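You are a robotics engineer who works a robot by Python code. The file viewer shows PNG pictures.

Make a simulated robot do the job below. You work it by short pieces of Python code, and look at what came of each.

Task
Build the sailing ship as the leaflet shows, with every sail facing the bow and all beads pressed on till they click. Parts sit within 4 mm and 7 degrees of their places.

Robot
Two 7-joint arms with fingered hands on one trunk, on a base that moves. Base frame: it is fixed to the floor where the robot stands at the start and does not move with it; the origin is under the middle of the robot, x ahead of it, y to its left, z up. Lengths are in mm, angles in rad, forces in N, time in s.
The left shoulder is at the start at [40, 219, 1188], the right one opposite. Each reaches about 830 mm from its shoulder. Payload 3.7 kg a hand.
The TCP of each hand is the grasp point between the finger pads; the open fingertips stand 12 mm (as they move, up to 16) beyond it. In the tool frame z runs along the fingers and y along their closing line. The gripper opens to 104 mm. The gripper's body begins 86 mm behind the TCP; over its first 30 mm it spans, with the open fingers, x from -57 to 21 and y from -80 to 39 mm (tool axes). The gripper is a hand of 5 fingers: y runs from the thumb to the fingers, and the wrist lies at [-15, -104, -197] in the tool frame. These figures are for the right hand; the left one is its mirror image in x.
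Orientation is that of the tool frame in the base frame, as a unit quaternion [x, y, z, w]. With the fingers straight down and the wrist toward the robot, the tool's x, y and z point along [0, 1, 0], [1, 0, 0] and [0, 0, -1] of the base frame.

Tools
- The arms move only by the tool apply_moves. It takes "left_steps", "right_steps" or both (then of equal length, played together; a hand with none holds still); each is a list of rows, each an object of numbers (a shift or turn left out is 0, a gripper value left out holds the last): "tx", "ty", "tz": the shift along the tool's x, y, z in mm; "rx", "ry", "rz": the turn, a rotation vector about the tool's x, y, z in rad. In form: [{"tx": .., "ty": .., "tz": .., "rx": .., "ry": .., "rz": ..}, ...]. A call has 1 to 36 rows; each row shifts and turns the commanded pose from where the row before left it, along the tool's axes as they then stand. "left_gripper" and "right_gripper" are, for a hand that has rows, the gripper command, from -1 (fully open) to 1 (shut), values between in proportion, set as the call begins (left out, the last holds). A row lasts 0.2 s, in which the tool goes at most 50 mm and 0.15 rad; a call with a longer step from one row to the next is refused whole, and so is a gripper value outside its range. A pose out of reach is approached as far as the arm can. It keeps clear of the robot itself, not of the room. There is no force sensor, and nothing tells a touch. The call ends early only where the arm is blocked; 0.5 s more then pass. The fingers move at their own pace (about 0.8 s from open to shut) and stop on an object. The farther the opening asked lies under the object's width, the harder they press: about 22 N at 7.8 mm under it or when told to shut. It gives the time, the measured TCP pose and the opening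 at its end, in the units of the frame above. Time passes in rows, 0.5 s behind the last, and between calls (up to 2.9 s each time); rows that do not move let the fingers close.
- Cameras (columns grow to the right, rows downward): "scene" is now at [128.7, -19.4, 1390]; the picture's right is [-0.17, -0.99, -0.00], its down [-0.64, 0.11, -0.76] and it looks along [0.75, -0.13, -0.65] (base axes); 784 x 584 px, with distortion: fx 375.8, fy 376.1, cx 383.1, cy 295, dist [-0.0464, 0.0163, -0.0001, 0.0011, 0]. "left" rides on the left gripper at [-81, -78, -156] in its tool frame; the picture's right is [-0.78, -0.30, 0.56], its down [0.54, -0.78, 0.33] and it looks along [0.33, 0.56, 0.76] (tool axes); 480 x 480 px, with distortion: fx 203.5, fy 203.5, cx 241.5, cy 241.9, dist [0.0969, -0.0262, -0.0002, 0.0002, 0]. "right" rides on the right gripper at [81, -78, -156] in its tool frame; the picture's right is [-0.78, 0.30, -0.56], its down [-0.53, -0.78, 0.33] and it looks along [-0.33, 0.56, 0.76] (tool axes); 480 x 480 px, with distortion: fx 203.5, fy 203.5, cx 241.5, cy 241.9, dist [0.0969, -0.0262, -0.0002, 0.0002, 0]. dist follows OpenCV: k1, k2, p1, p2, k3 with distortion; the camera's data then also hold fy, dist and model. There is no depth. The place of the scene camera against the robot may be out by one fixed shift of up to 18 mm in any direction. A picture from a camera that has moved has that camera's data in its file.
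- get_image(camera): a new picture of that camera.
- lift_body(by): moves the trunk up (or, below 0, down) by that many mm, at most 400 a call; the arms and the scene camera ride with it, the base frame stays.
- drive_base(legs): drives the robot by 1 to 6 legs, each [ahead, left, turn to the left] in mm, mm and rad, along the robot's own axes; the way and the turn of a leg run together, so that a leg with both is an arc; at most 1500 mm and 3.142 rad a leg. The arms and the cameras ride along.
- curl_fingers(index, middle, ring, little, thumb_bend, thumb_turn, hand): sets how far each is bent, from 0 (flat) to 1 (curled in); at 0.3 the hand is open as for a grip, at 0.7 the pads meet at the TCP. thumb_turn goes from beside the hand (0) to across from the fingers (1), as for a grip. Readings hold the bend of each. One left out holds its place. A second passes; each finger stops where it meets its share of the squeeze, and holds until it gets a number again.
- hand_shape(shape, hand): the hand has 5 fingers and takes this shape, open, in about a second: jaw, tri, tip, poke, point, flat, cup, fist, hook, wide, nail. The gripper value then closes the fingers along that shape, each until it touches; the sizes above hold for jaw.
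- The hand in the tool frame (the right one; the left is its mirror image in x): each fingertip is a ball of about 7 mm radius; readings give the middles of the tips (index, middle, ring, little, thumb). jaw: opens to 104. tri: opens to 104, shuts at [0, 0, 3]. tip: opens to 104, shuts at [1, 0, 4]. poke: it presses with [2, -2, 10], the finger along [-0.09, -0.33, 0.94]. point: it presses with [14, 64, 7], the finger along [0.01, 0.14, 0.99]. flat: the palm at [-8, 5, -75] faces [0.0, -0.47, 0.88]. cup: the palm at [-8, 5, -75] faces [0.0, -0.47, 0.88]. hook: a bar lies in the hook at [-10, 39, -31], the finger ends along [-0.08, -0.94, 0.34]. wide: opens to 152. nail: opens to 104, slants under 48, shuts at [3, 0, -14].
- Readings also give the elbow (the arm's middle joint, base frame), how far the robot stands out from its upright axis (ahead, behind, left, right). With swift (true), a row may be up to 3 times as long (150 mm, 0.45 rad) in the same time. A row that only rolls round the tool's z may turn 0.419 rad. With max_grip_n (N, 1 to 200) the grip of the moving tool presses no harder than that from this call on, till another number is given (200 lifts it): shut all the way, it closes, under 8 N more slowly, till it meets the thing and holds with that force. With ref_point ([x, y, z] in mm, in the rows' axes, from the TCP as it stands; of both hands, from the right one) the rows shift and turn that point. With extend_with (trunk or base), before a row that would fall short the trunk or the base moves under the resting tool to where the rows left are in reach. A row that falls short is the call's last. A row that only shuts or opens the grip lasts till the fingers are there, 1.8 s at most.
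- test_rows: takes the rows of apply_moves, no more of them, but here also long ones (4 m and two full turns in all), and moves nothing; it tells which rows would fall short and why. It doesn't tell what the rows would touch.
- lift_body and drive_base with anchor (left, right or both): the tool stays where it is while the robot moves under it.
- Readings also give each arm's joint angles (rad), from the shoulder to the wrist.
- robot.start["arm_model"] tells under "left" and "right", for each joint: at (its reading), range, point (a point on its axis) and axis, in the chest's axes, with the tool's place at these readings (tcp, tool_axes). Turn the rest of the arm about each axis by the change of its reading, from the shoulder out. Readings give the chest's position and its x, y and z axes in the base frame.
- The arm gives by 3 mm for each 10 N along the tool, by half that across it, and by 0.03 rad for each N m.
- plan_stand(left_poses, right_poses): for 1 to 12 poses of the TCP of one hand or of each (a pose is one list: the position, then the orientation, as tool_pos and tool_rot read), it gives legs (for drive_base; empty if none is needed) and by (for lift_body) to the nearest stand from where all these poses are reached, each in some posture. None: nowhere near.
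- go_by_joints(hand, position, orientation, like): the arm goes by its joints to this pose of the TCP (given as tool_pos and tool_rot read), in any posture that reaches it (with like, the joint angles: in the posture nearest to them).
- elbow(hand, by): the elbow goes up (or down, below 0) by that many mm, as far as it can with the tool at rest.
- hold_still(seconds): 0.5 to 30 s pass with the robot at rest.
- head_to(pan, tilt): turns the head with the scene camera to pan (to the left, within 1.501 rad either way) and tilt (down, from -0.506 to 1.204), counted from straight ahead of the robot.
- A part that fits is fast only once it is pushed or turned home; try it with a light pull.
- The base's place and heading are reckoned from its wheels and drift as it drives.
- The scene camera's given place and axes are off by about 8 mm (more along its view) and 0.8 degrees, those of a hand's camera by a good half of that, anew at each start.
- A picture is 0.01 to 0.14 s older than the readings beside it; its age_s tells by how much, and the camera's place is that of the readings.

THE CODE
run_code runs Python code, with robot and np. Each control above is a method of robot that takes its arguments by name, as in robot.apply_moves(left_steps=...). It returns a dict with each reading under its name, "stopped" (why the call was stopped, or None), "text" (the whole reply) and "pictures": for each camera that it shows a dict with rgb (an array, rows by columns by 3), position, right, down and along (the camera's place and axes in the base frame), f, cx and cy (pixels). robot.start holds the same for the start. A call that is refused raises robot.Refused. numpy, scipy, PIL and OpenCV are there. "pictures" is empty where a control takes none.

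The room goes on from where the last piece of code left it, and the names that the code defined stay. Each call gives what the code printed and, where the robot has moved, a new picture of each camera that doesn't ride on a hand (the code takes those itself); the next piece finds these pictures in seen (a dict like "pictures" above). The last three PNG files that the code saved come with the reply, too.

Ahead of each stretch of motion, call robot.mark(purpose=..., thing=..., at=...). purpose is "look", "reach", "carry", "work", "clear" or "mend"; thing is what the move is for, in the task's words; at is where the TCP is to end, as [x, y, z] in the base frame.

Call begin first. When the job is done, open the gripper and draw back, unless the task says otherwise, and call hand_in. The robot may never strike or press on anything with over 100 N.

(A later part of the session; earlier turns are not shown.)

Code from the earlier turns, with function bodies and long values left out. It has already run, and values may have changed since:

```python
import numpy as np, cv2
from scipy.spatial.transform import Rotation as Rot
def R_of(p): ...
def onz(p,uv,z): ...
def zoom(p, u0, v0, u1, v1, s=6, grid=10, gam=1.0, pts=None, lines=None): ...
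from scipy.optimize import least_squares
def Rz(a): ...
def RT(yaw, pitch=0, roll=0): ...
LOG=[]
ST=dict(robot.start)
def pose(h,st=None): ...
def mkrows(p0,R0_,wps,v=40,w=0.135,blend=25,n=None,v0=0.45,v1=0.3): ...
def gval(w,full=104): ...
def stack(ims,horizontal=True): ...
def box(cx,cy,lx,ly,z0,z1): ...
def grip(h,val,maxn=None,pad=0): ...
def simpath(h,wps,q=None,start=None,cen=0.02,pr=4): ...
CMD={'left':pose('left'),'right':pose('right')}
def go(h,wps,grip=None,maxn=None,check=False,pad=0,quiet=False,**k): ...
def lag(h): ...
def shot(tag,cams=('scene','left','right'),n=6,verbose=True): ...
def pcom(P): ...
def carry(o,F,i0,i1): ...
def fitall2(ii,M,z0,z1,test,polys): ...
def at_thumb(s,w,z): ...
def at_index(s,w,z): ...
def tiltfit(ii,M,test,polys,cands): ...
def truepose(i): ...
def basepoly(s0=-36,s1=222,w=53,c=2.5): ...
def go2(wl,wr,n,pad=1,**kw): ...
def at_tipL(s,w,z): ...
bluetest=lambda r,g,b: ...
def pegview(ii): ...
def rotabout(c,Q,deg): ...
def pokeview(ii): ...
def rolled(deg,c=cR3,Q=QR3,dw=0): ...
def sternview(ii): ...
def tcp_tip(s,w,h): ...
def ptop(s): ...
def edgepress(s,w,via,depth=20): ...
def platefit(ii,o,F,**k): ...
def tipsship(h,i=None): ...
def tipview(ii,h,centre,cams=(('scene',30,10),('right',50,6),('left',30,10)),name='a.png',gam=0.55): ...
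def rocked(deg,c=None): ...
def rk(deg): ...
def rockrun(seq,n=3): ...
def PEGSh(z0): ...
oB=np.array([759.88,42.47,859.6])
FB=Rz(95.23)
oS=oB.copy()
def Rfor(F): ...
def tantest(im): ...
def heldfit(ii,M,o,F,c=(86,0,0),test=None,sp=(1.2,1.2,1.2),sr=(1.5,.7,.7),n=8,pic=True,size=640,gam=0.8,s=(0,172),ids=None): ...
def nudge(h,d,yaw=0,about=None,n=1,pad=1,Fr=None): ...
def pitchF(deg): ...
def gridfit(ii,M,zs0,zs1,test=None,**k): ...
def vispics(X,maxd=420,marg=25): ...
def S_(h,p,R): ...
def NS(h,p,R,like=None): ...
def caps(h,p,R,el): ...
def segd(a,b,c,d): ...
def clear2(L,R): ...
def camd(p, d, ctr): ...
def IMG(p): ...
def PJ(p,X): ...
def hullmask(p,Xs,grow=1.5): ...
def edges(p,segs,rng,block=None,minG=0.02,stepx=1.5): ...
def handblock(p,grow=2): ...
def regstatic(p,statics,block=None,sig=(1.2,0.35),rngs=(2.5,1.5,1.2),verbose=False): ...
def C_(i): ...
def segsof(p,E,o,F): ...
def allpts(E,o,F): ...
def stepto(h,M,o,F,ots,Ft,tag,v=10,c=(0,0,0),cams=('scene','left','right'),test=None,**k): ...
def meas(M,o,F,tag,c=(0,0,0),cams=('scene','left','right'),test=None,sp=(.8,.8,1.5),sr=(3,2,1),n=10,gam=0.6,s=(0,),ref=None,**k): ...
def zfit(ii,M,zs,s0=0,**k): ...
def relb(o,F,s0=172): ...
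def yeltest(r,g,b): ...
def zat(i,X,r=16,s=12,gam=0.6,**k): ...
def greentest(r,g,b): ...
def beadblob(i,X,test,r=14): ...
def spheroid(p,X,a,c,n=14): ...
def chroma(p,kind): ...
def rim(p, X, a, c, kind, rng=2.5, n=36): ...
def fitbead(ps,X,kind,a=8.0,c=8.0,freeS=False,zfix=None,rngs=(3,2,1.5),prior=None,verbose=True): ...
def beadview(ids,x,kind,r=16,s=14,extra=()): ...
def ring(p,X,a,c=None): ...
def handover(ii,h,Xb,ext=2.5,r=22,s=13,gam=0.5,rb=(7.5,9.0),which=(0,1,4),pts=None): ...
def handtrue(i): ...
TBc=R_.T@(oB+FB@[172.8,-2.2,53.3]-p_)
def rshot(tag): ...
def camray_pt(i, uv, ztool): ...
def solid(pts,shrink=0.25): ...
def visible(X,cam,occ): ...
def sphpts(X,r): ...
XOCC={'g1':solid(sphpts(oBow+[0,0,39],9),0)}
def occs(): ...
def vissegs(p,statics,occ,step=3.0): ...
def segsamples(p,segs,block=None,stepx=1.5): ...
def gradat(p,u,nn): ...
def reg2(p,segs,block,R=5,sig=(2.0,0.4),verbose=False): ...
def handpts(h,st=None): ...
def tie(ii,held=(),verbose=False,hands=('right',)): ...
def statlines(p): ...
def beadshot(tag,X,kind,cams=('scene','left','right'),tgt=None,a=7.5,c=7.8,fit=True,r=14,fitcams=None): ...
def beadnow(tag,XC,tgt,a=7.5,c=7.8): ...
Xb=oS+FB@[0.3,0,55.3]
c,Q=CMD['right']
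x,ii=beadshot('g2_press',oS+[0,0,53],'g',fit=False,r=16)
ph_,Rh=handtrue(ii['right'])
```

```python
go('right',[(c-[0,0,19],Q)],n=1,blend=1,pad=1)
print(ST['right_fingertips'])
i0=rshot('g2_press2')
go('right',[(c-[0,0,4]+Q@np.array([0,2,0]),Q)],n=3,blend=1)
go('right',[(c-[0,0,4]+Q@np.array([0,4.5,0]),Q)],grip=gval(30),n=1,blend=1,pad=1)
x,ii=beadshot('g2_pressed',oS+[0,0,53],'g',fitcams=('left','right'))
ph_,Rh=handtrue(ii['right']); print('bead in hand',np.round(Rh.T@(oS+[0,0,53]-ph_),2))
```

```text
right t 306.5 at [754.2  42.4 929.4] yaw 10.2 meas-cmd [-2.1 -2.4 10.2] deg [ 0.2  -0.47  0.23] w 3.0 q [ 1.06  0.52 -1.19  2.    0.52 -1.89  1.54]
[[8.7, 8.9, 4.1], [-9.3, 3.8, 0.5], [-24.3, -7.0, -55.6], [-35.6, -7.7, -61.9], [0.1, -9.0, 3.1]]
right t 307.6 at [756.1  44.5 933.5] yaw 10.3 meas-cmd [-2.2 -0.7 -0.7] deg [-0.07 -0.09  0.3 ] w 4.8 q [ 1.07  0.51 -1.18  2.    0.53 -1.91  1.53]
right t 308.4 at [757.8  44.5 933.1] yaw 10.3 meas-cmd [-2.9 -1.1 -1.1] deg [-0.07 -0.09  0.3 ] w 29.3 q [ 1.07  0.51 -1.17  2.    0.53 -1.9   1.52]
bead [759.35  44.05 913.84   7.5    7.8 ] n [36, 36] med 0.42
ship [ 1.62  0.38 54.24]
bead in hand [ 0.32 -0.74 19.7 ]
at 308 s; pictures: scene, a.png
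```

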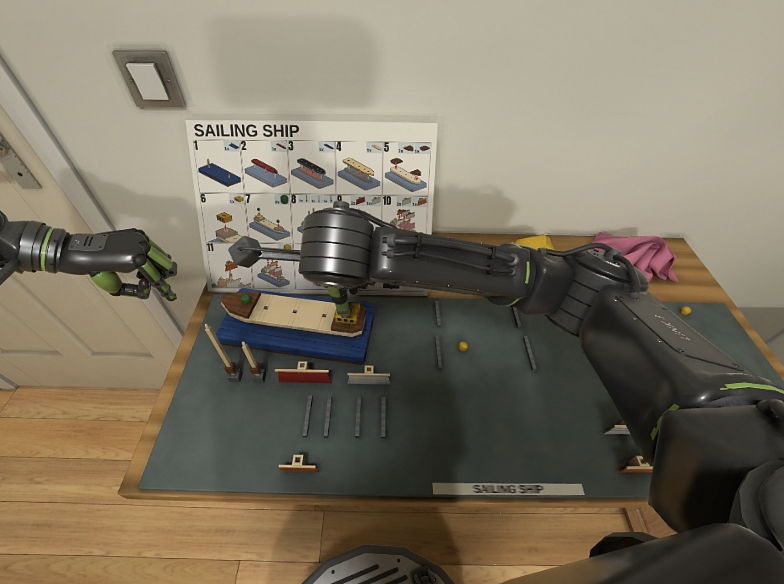

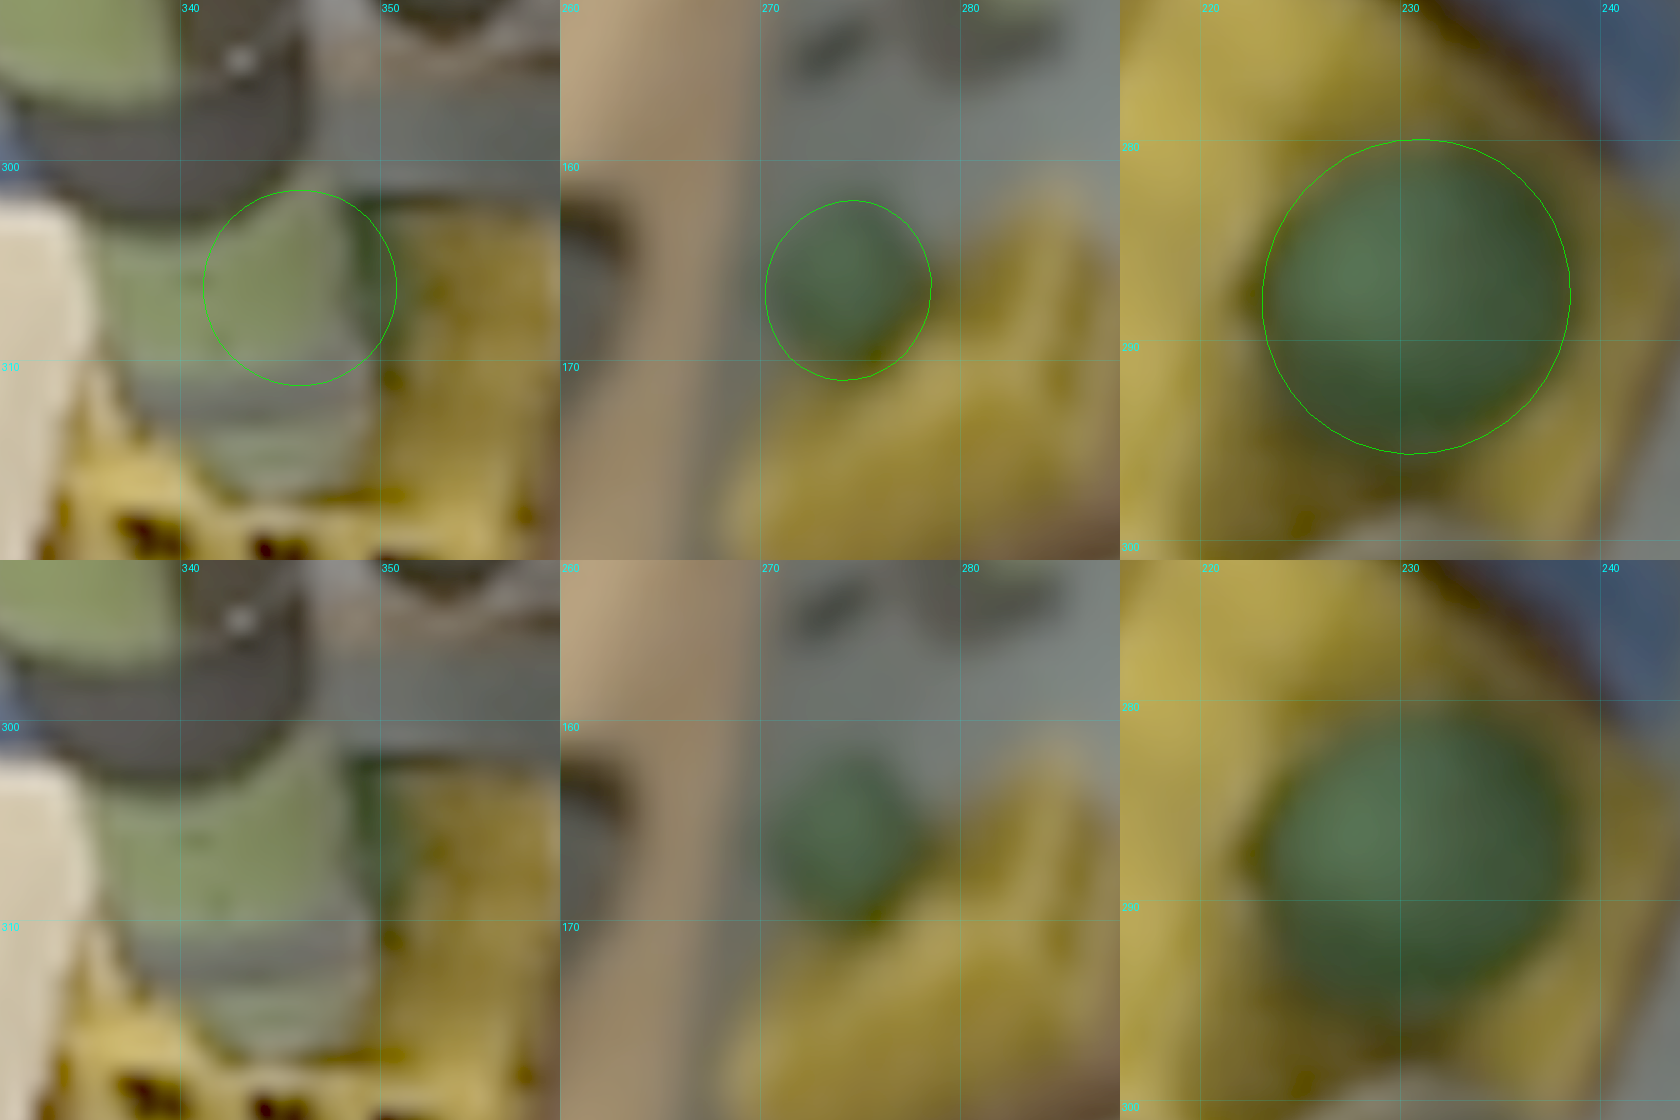

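```python
Xs=oS+[0,0,53.2]
d=Xs-Rh@TBc-ph_; c,Q=CMD['right']
robot.mark(purpose='work',thing='second green bead (light pull)',at=(c+d).tolist())
go('right',[(c+d*[1,1,0.3],Q),(c+d,Q)],n=2,blend=1)
grip('right',1,maxn=3)
ia=shot('g2_pull_closed',verbose=False); tie(ia,[sphpts(Xs,10)]); print(tipsship('right',ia['right'])[[0,1,4]])
nudge('right',[0,0,6],n=3,pad=1)
ib=shot('g2_pull_up',verbose=False); tie(ib,[sphpts(Xs,10)]); print(tipsship('right',ib['right'])[[0,1,4]])
stack([stack([zat(i,Xs,r=18,s=14,gam=0.5,lines=[ring(C_(i),Xs,7.5,8)]) for i in s_.values()]) for s_ in (ia,ib)],horizontal=False).save('a.png')
```

```text
right t 309.1 at [758.3  44.4 923. ] yaw 10.3 meas-cmd [-3.6 -0.6 -0. ] deg [-0.07 -0.09  0.3 ] w 29.8 q [ 1.05  0.52 -1.18  1.99  0.51 -1.87  1.53]
right [758.   44.3 923.1] yaw 10.3 z-axis [ 0.002 -0.001 -1.   ] w 5.3 q [ 1.05  0.52 -1.18  1.99  0.51 -1.87  1.53] elbow [734.1, -264.8, 1051.5]
t 310.8 stopped None chest [295.4, -119.4, 1187.7]
[[8.9, 7.5, 5.0], [-9.1, 7.7, 4.1], [-24.9, -7.0, -59.3], [-36.2, -7.4, -66.4], [0.3, -14.1, 3.2]]
[[ 9.9 -6.4 56.3]
 [-8.  -8.4 57.2]
 [-0.8 14.2 58.1]]
right t 311.8 at [758.9  42.2 928.5] yaw 10.3 meas-cmd [-3.  -2.8 -0.5] deg [-0.07 -0.09  0.3 ] w 3.3 q [ 1.05  0.52 -1.18  1.99  0.52 -1.88  1.52]
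[[  7.   -8.6  60.7]
 [-11.4 -10.5  61.7]
 [ -4.5  10.5  62.5]]
at 312 s; pictures: scene, a.png
```

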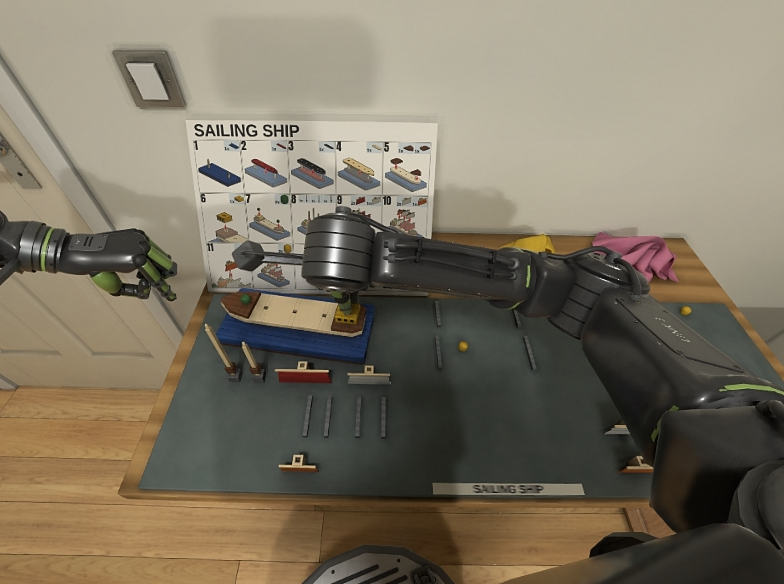

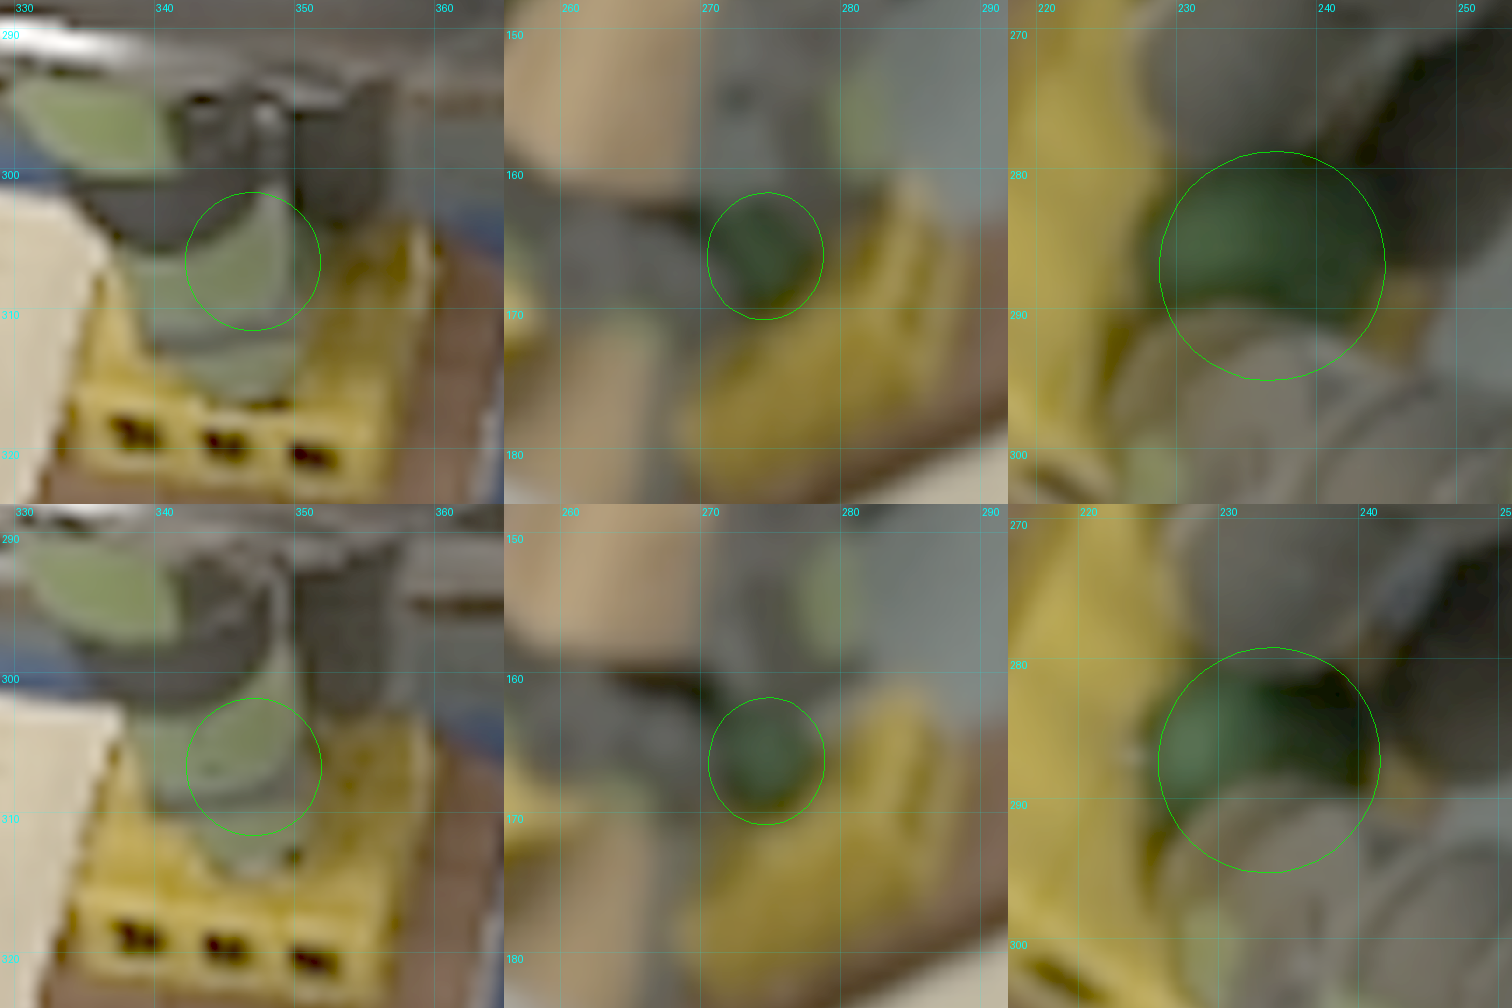

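```python
XOCC['g2']=solid(sphpts(oS+[0,0,53.2],9),0)
MT=np.array([638.5,195,975.]); MS=np.array([646.8,158.3,934.6]); MM=np.array([742,-648,951.])
print(vispics(MS-[0,0,50],maxd=330)[-40:])
print(vispics(MM-[0,0,50],maxd=520))
ims=[zat(i,(MT+MS)/2*[1,1,0]+[0,0,895],r=r_,s=s_,gam=0.6) for i,r_,s_ in ((212,80,5),(ib['left'],80,5))]
stack(ims).save('a.png')
zat(ib['scene'],(MT+MS)/2*[1,1,0]+[0,0,900],r=40,s=16,gam=0.6).save('b.png')
```

```text
[(239, 'l', 293, (340, 196)), (240, 'r', 230, (242, 444)), (242, 'l', 293, (340, 196)), (245, 'l', 294, (340, 196)), (248, 'l', 292, (341, 195)), (249, 'r', 234, (84, 395)), (251, 'l', 295, (339, 195)), (254, 'l', 293, (340, 196)), (257, 'l', 293, (340, 196)), (260, 'l', 293, (340, 196)), (263, 'l', 293, (341, 196)), (270, 'l', 293, (340, 195)), (271, 'r', 230, (212, 444)), (273, 'l', 293, (340, 195)), (274, 'r', 222, (218, 445)), (276, 'l', 292, (340, 196)), (277, 'r', 214, (221, 448)), (279, 'l', 294, (340, 195)), (280, 'r', 235, (207, 435)), (282, 'l', 294, (339, 196)), (283, 'r', 221, (222, 432)), (285, 'l', 294, (339, 197)), (286, 'r', 221, (222, 432)), (288, 'l', 294, (340, 196)), (289, 'r', 233, (207, 429)), (291, 'l', 294, (340, 196)), (292, 'r', 233, (209, 437)), (294, 'l', 295, (340, 196)), (295, 'r', 217, (221, 447)), (297, 'l', 294, (340, 195)), (298, 'r', 224, (217, 443)), (304, 'l', 292, (340, 197)), (307, 'l', 291, (340, 197)), (310, 'l', 291, (340, 197)), (313, 'l', 291, (340, 196)), (316, 'l', 291, (340, 197)), (319, 'l', 291, (340, 197)), (323, 'l', 291, (340, 197)), (326, 'l', 291, (340, 197)), (329, 'l', 291, (340, 197))]
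[(11, 'r', 506, (280, 158)), (42, 'r', 258, (290, 406)), (44, 'r', 217, (371, 442)), (45, 'r', 215, (378, 441)), (47, 'r', 213, (379, 438)), (49, 'r', 220, (361, 434)), (51, 'r', 227, (301, 412)), (53, 'r', 193, (384, 443)), (55, 'r', 200, (359, 431)), (57, 'r', 200, (360, 431)), (235, 'r', 267, (388, 365)), (237, 'r', 270, (395, 371)), (299, 'r', 236, (329, 293)), (300, 'r', 217, (346, 293)), (301, 'r', 219, (350, 293)), (302, 'r', 231, (325, 296))]
at 312 s; pictures: a.png, b.png
```

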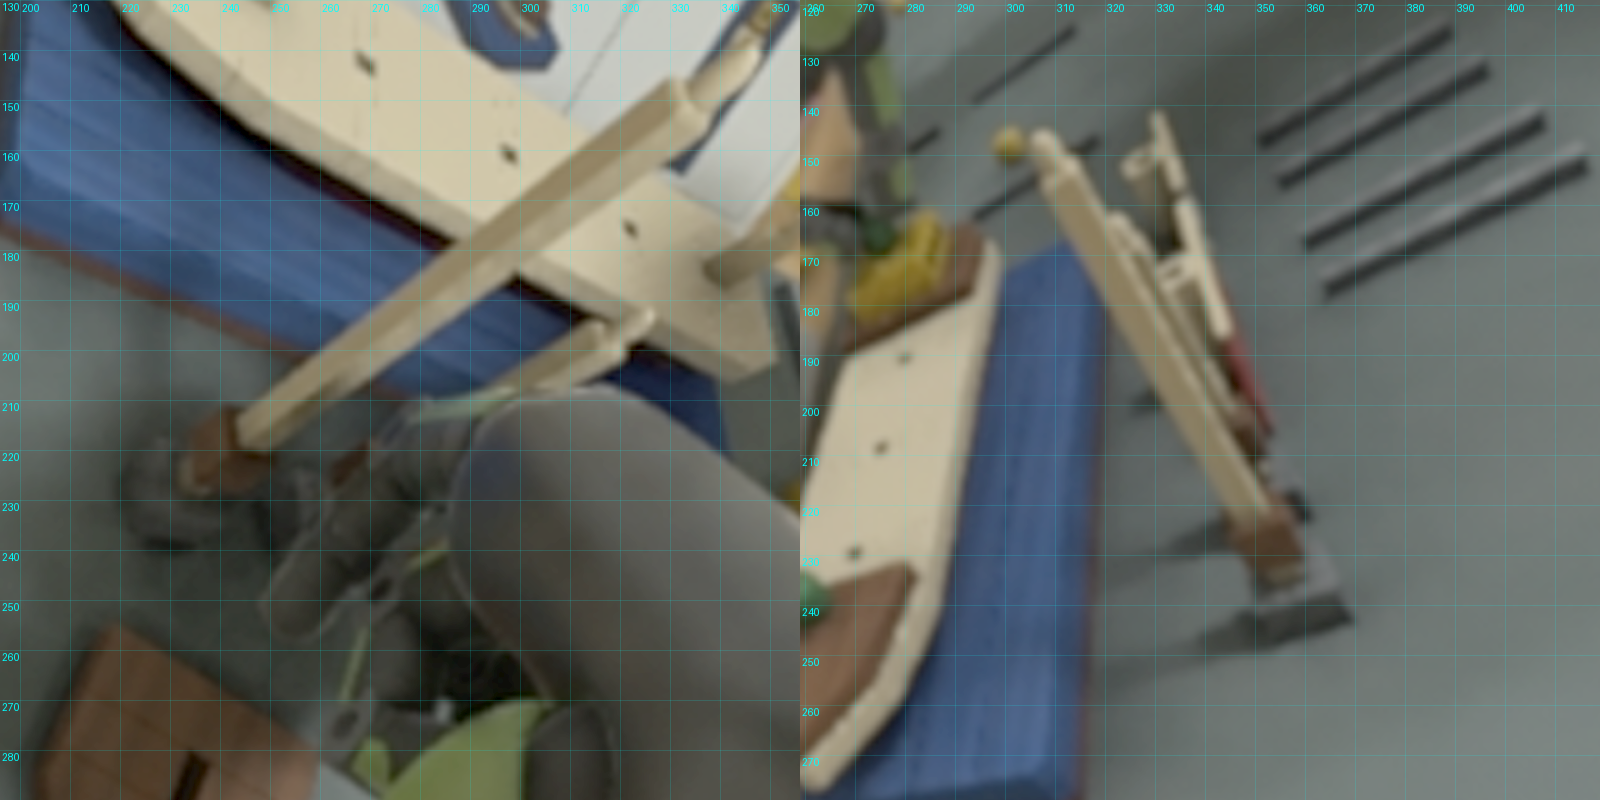

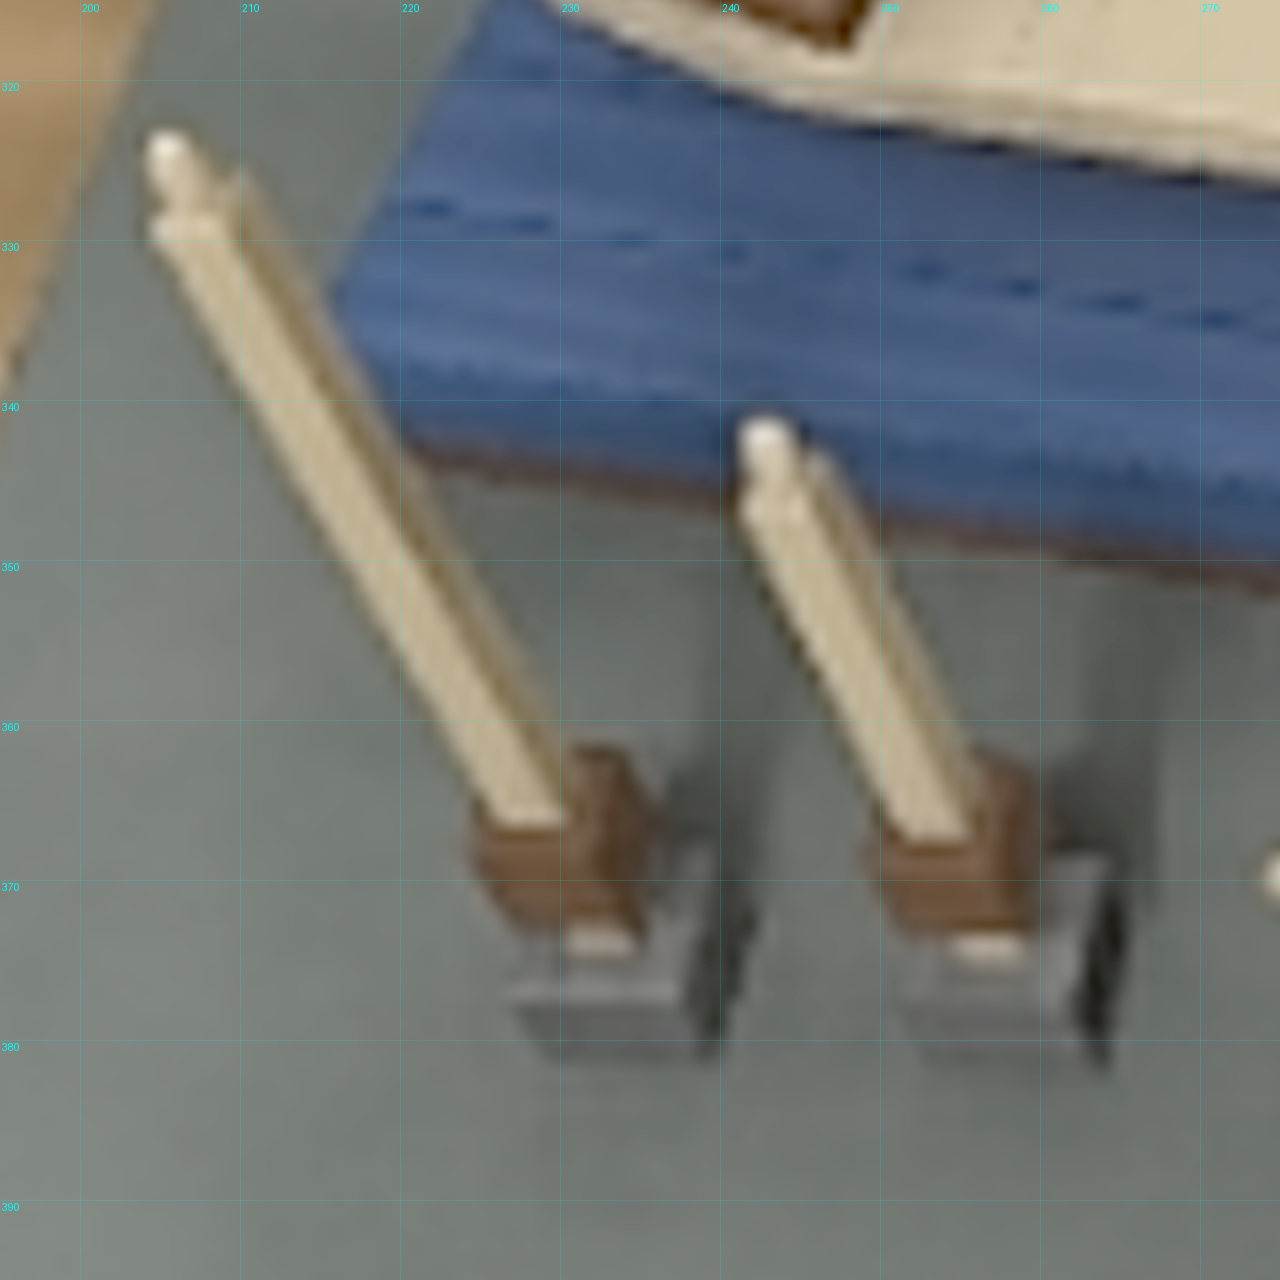

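```python
def mastparts(L,a=6.0,b=11.0,zc=12.0,Lf=16.0):
    return dict(shaft=box(0,0,a,a,zc,L),collar=box(0,0,b,b,0,zc),foot=box(0,0,a,a,-Lf,0))
def modelsegs(p,parts,o,F,occ=(),extra=()):
    sol=[solid(allpts(M,o,F),0.15) for M in parts]
    return vissegs(p,[(M,o,F) for M in parts]+[(M,o,F) for M in extra],list(occ)+sol,step=2.0)
ids=[ib['scene'],ib['left'],212,295,240]
def mastguess(top): return np.array([top[0],top[1],853.]),Rz(12.5),top[2]-8.7-853
ims=[]
for i in ids:
    p=C_(i); L_=[]
    for tp in (MT,MS):
        o,F,L=mastguess(tp); L_+=[list(s) for s in modelsegs(p,list(mastparts(L).values())+[box(0,0,18,18,-17,-7)],o,F)]
    ims.append(zat(i,np.array([642,177,865.]),r=32,s=10,gam=0.5,lines=L_))
stack([stack(ims[:3]),stack(ims[3:])],horizontal=False).save('a.png')
```

```text
at 312 s; pictures: a.png
```

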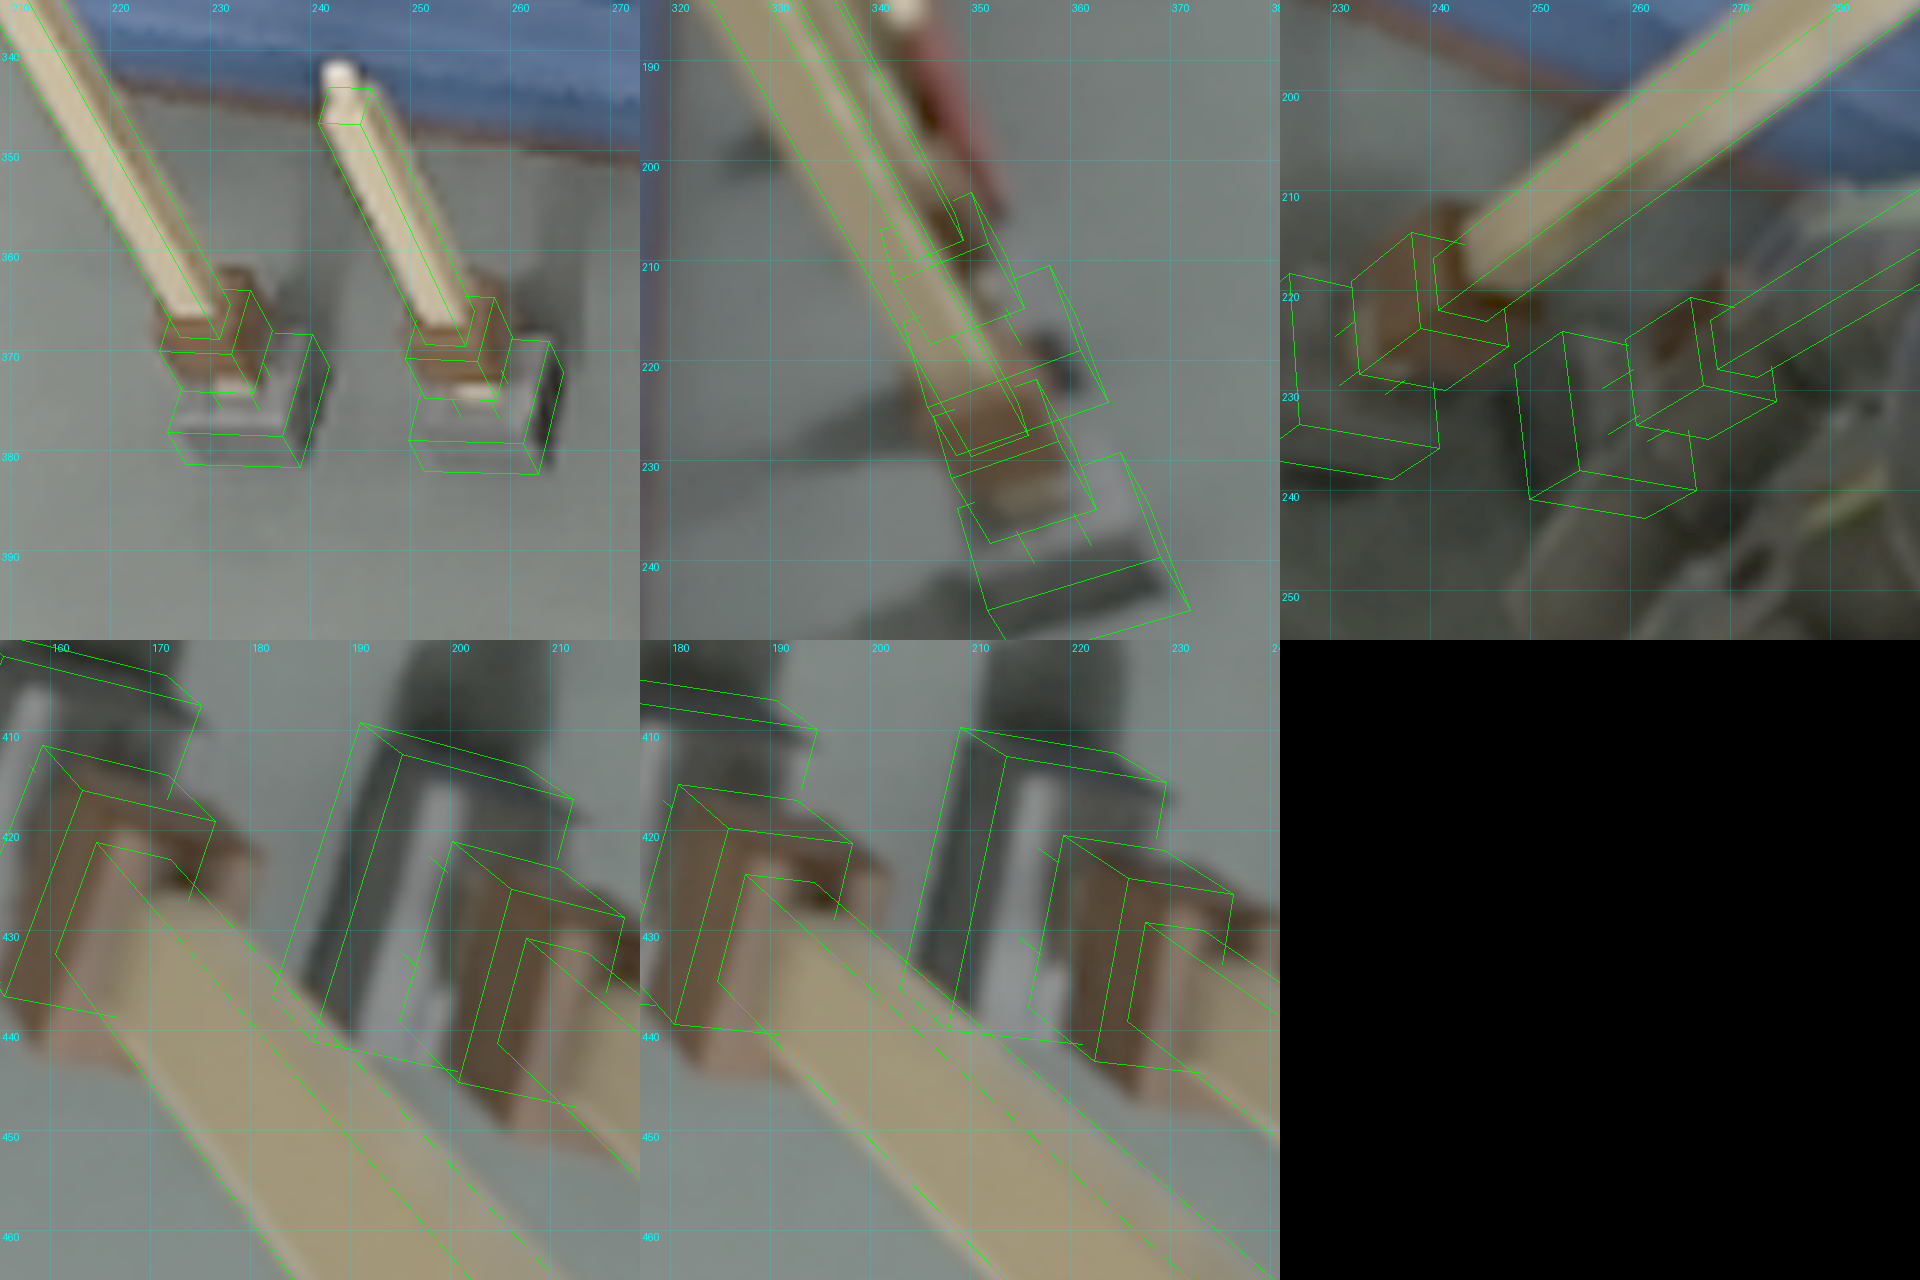

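```python
def parfit(ids,build,x0,sig,occ=(),blocks=None,rngs=(2.5,1.8,1.3,1.1),verbose=True,names=None,minG=0.015,wts=None):
    """build(x)->(parts,extra,o,F); edges are followed by their index so that sizes can be fitted too"""
    x=np.array(x0,float); x0=x.copy(); sig=np.array(sig,float); fr=sig>0; ps=[C_(i) for i in ids]
    def world(x):
        parts,extra,o,F=build(x); E=[e for M in list(parts)+list(extra) for e in M]
        return np.array([o+F@e[0] for e in E]),np.array([o+F@e[1] for e in E]),E,o,F,parts
    for rg in rngs:
        A,B,E,o,F,parts=world(x); sol=list(occ)+[solid(allpts(M,o,F),0.15) for M in parts]; obs=[]
        for k,p in enumerate(ps):
            cam=np.array(p['position']); cl=F.T@(cam-o); K=[];T=[];U=[];N=[];W=[]
            for j,e in enumerate(E):
                m=cl-(np.array(e[0])+e[1])/2
                if not (m@e[2]>0 or m@e[3]>0): continue
                X,u,nn,w=edges(p,[(A[j],B[j])],rg,None if blocks is None else blocks[k],minG=minG)
                if len(X)==0: continue
                v=visible(X,cam,sol)
                if not v.any(): continue
                t=(X-A[j])@(B[j]-A[j])/((B[j]-A[j])**2).sum()
                w=w/max(1,len(X)/12)**0.5*(1 if (m@e[2]>0)!=(m@e[3]>0) else 0.6)
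                K+=[j]*v.sum(); T+=list(t[v]); U+=list(u[v]); N+=list(nn[v]); W+=list(w[v])
            if K: obs.append((p,np.array(K),np.array(T)[:,None],np.array(U),np.array(N),np.array(W)*(1 if wts is None else wts[k])))
        def f(y):
            xx=x.copy(); xx[fr]=y; A,B=world(xx)[:2]
            return np.concatenate([((PJ(p,A[K]+T*(B[K]-A[K]))-U)*N).sum(1)*W/0.3 for p,K,T,U,N,W in obs]+[((xx-x0)/np.where(fr,sig,1))[fr]])
        nf=fr.sum()
        def rho(z):
            o_=np.empty((3,len(z))); o_[0]=np.log1p(z); o_[1]=1/(1+z); o_[2]=-1/(1+z)**2; o_[0,-nf:]=z[-nf:]; o_[1,-nf:]=1; o_[2,-nf:]=0; return o_
        r=least_squares(f,x[fr],loss=rho,max_nfev=12,diff_step=None,x_scale=1.0); x[fr]=r.x
    res=f(x[fr])[:-nf]; sc=np.exp(-(res/1.2)**2).sum()
    if verbose:
        J=r.jac; sd=np.zeros(len(x)); sd[fr]=np.sqrt(np.diag(np.linalg.pinv(J.T@J)))
        print('fit',' '.join('%s%.2f(%.2f)'%((names[k]+'=') if names else '',x[k],sd[k]) for k in range(len(x)) if fr[k]),'n',[len(o_[1]) for o_ in obs],'score %.0f'%sc)
    return x,sc
def Fof(rx,ry,yaw): return Rot.from_rotvec([rx,ry,0],degrees=True).as_matrix()@Rz(yaw)
MN=['x','y','z','rx','ry','yaw','L','a','b','zc']
def mastbuild(x): 
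    P=mastparts(x[6],x[7],x[8],x[9],Lf=x[2]-846.5); return list(P.values()),[],np.array(x[:3]),Fof(*x[3:6])
def pview(ids,build,x,X,r=32,s=10,gam=0.5,occ=(),name='a.png',per=3,more=None):
    parts,extra,o,F=build(x); ims=[]
    for k,i in enumerate(ids):
        p=C_(i); rr=r[k] if isinstance(r,(list,tuple)) else r
        ims.append(zat(i,X,r=rr,s=max(1,int(round(320/rr))) if s is None else s,gam=gam,lines=[list(q) for q in modelsegs(p,parts,o,F,occ,extra)]+(more(p) if more else [])))
    im=stack([stack(ims[k:k+per]) for k in range(0,len(ims),per)],horizontal=False)
    if name: im.save(name)
    return im
for t_ in ({'right':295},{'right':271},{'right':298}): tie(t_,verbose=True)
ids=[ib['scene'],ib['left'],212,295,271]
xT,_=parfit(ids,mastbuild,[638.5,195,858,0,0,12.5,108.3,6,11,15],[3,3,3,2,2,3,3,.5,1,3],names=MN)
occT=[solid(allpts(M,*mastbuild(xT)[2:]),-0.5) for M in mastbuild(xT)[0]]
xS,_=parfit([ib['scene'],212,295,271],mastbuild,[646.8,158.3,xT[2],0,0,12.5,934.6-8.7-xT[2],xT[7],xT[8],xT[9]],[3,3,3,2,2,3,3,.5,1,3],occ=occT,names=MN)
pview(ids,mastbuild,xT,np.array([642,177,865.]),more=lambda p:[list(q) for q in modelsegs(p,mastbuild(xS)[0],*mastbuild(xS)[2:],occT)]);
```

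```text
reg2 right shift [0.5 1. ] n 208 d [-0.73 -2.03 -1.94 -0.39  0.03  0.66] med 0.19
reg2 right shift [-0.5  0.5] n 238 d [-0.07 -0.28 -0.26 -0.03 -0.    0.35] med 0.16
reg2 right shift [1.  1.5] n 204 d [-0.43 -1.77 -1.82 -0.36  0.07  0.63] med 0.17
fit x=638.82(0.05) y=195.10(0.10) z=857.19(0.28) rx=-0.09(0.10) ry=-0.09(0.05) yaw=10.69(0.62) L=108.56(0.33) a=6.23(0.04) b=11.36(0.09) zc=17.81(0.31) n [108, 133, 250, 152, 106] score 549
fit x=646.92(0.05) y=157.32(0.14) z=856.71(0.29) rx=-0.34(0.18) ry=0.20(0.08) yaw=11.98(0.57) L=70.20(0.37) a=6.54(0.05) b=11.69(0.09) zc=17.59(0.29) n [70, 92, 143, 156] score 336
at 312 s; pictures: a.png
```

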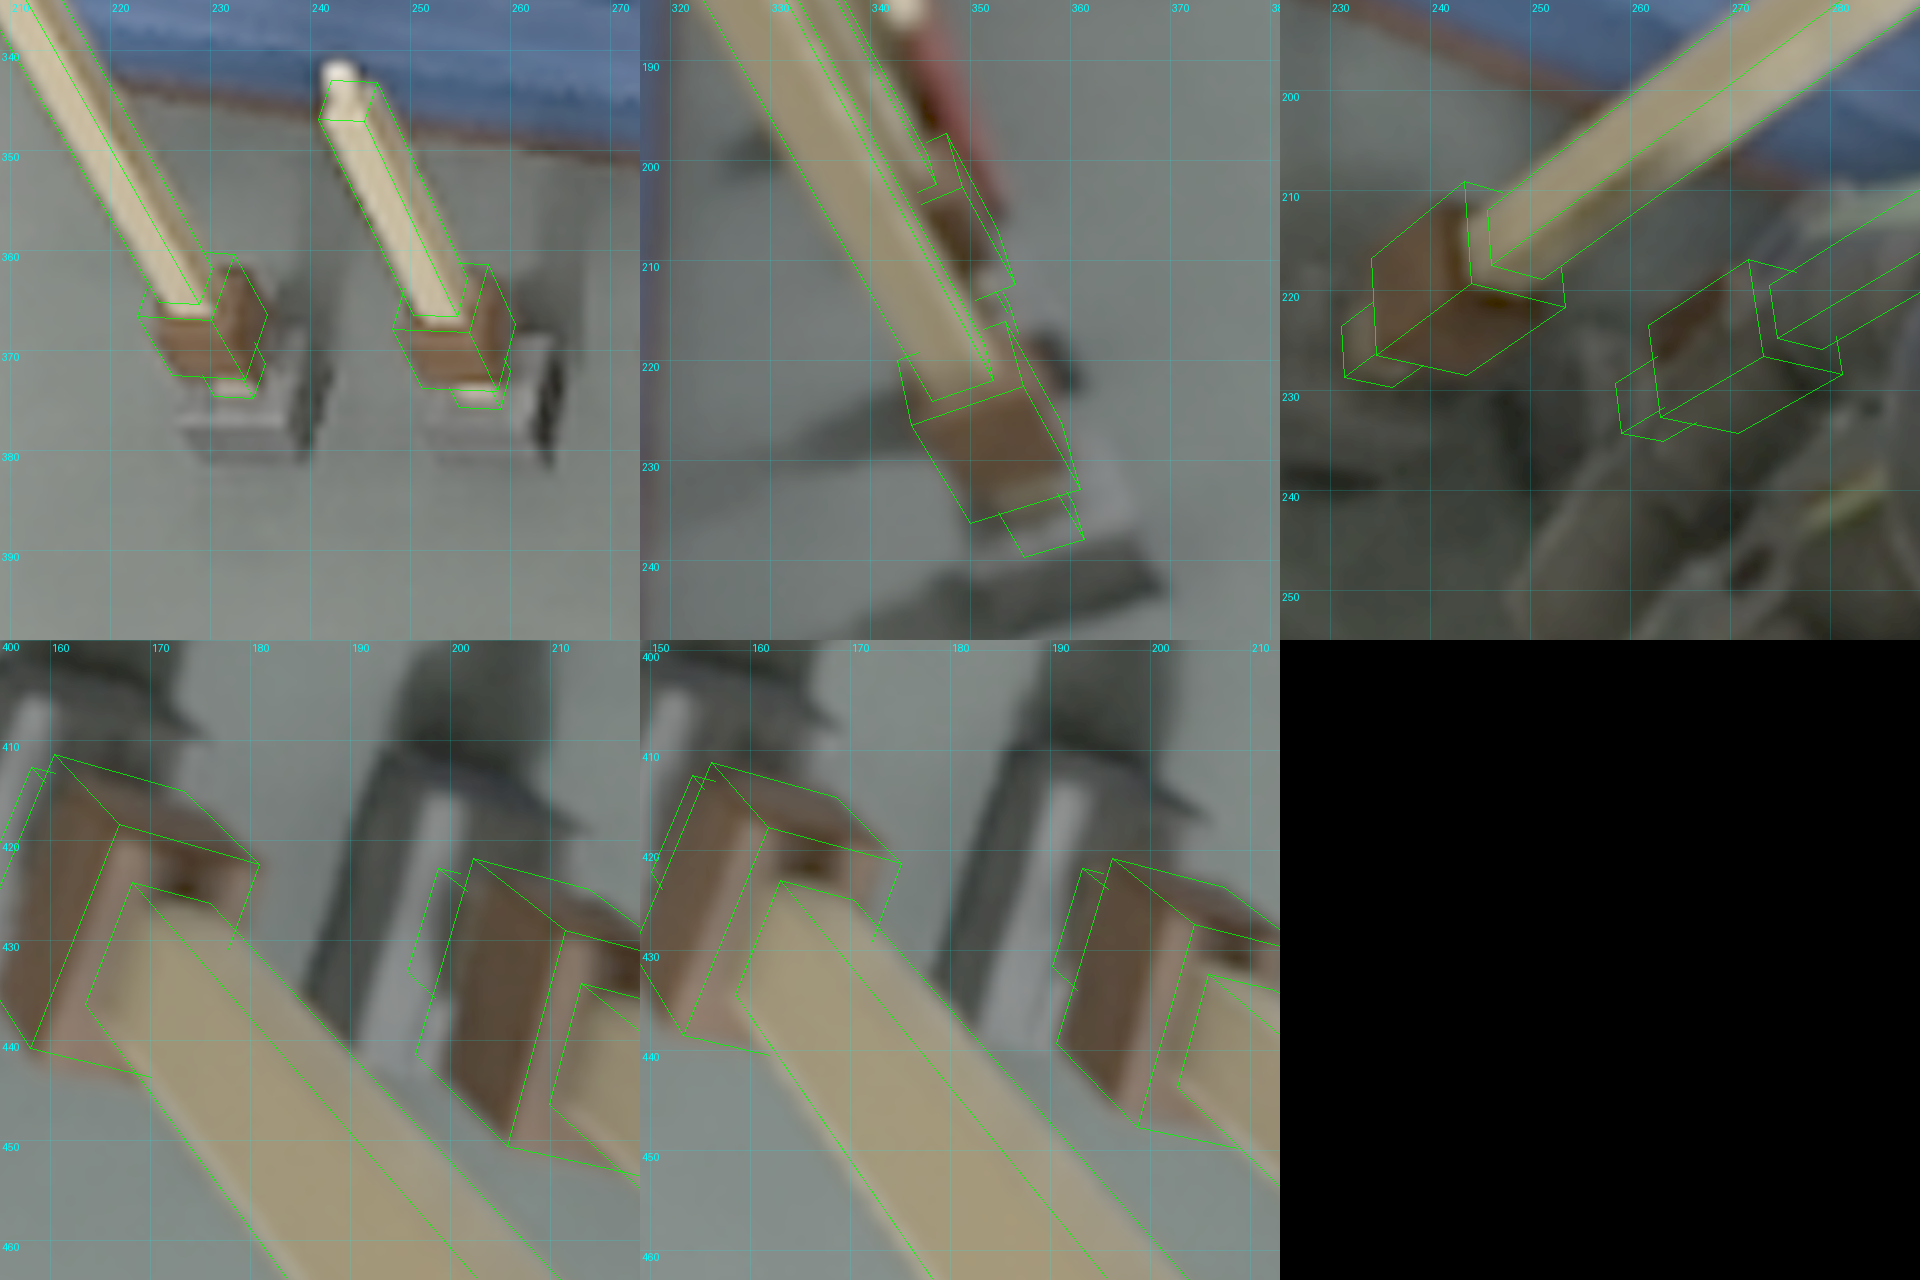

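```python
R12=RT(12)
hs=np.array([646.9,157.3,952.])
w1=[(CMD['right'][0]+[-5,5,45],RT(10))]
w2=w1+[(np.array([690,130,978.]),R12),(hs+[0,0,10],R12),(hs,R12),(hs-[0,0,48],R12)]
simpath('right',w2,pr=3)
rows=mkrows(*CMD['right'],w2,v=30); print(robot.test_rows(right_steps=rows[:36])['text'])
# leaflet step 8 and the final picture, enlarged
cands=[i for i in range(len(LOG)) if LOG[i]['cam']=='right' and 'hover' in LOG[i]['tag']][-8:]; print(cands)
zoom(C_(262),295,190,430,295,s=12,gam=0.9).save('a.png')
```

```text
[759.  42. 928.] 10 [ 1.06  0.53 -1.19  1.99  0.53 -1.87  1.53] err 0.0 elbow [ 734. -266. 1057.]
[753.  54. 966.] 10 [ 1.18  0.49 -1.21  1.98  0.64 -1.93  1.57] err 0.0 elbow [ 744. -247. 1086.]
[729.  84. 976.] 11 [ 1.27  0.39 -1.29  1.94  0.7  -1.94  1.66] err 0.0 elbow [ 744. -212. 1106.]
[699. 118. 977.] 12 [ 1.35  0.28 -1.38  1.87  0.76 -1.93  1.75] err 0.0 elbow [ 737. -173. 1126.]
[666. 145. 969.] 12 [ 1.41  0.16 -1.48  1.8   0.81 -1.9   1.86] err 0.0 elbow [ 724. -137. 1140.]
[647. 157. 940.] 12 [ 1.42  0.1  -1.58  1.77  0.82 -1.84  1.95] err 0.0 elbow [ 715. -121. 1140.]
[647. 157. 904.] 12 [ 1.4   0.09 -1.68  1.74  0.8  -1.76  2.  ] err 0.0 elbow [ 713. -120. 1132.]
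every row is in reach
right fingertips at the last pose, as now bent (base frame): [[649.0, 166.0, 899.0], [652.0, 149.0, 900.0], [643.0, 130.0, 963.0], [644.0, 118.0, 969.0], [631.0, 152.0, 900.0]]
[186, 212, 235, 252, 266, 292, 299, 305]
at 312 s; pictures: scene, a.png
```

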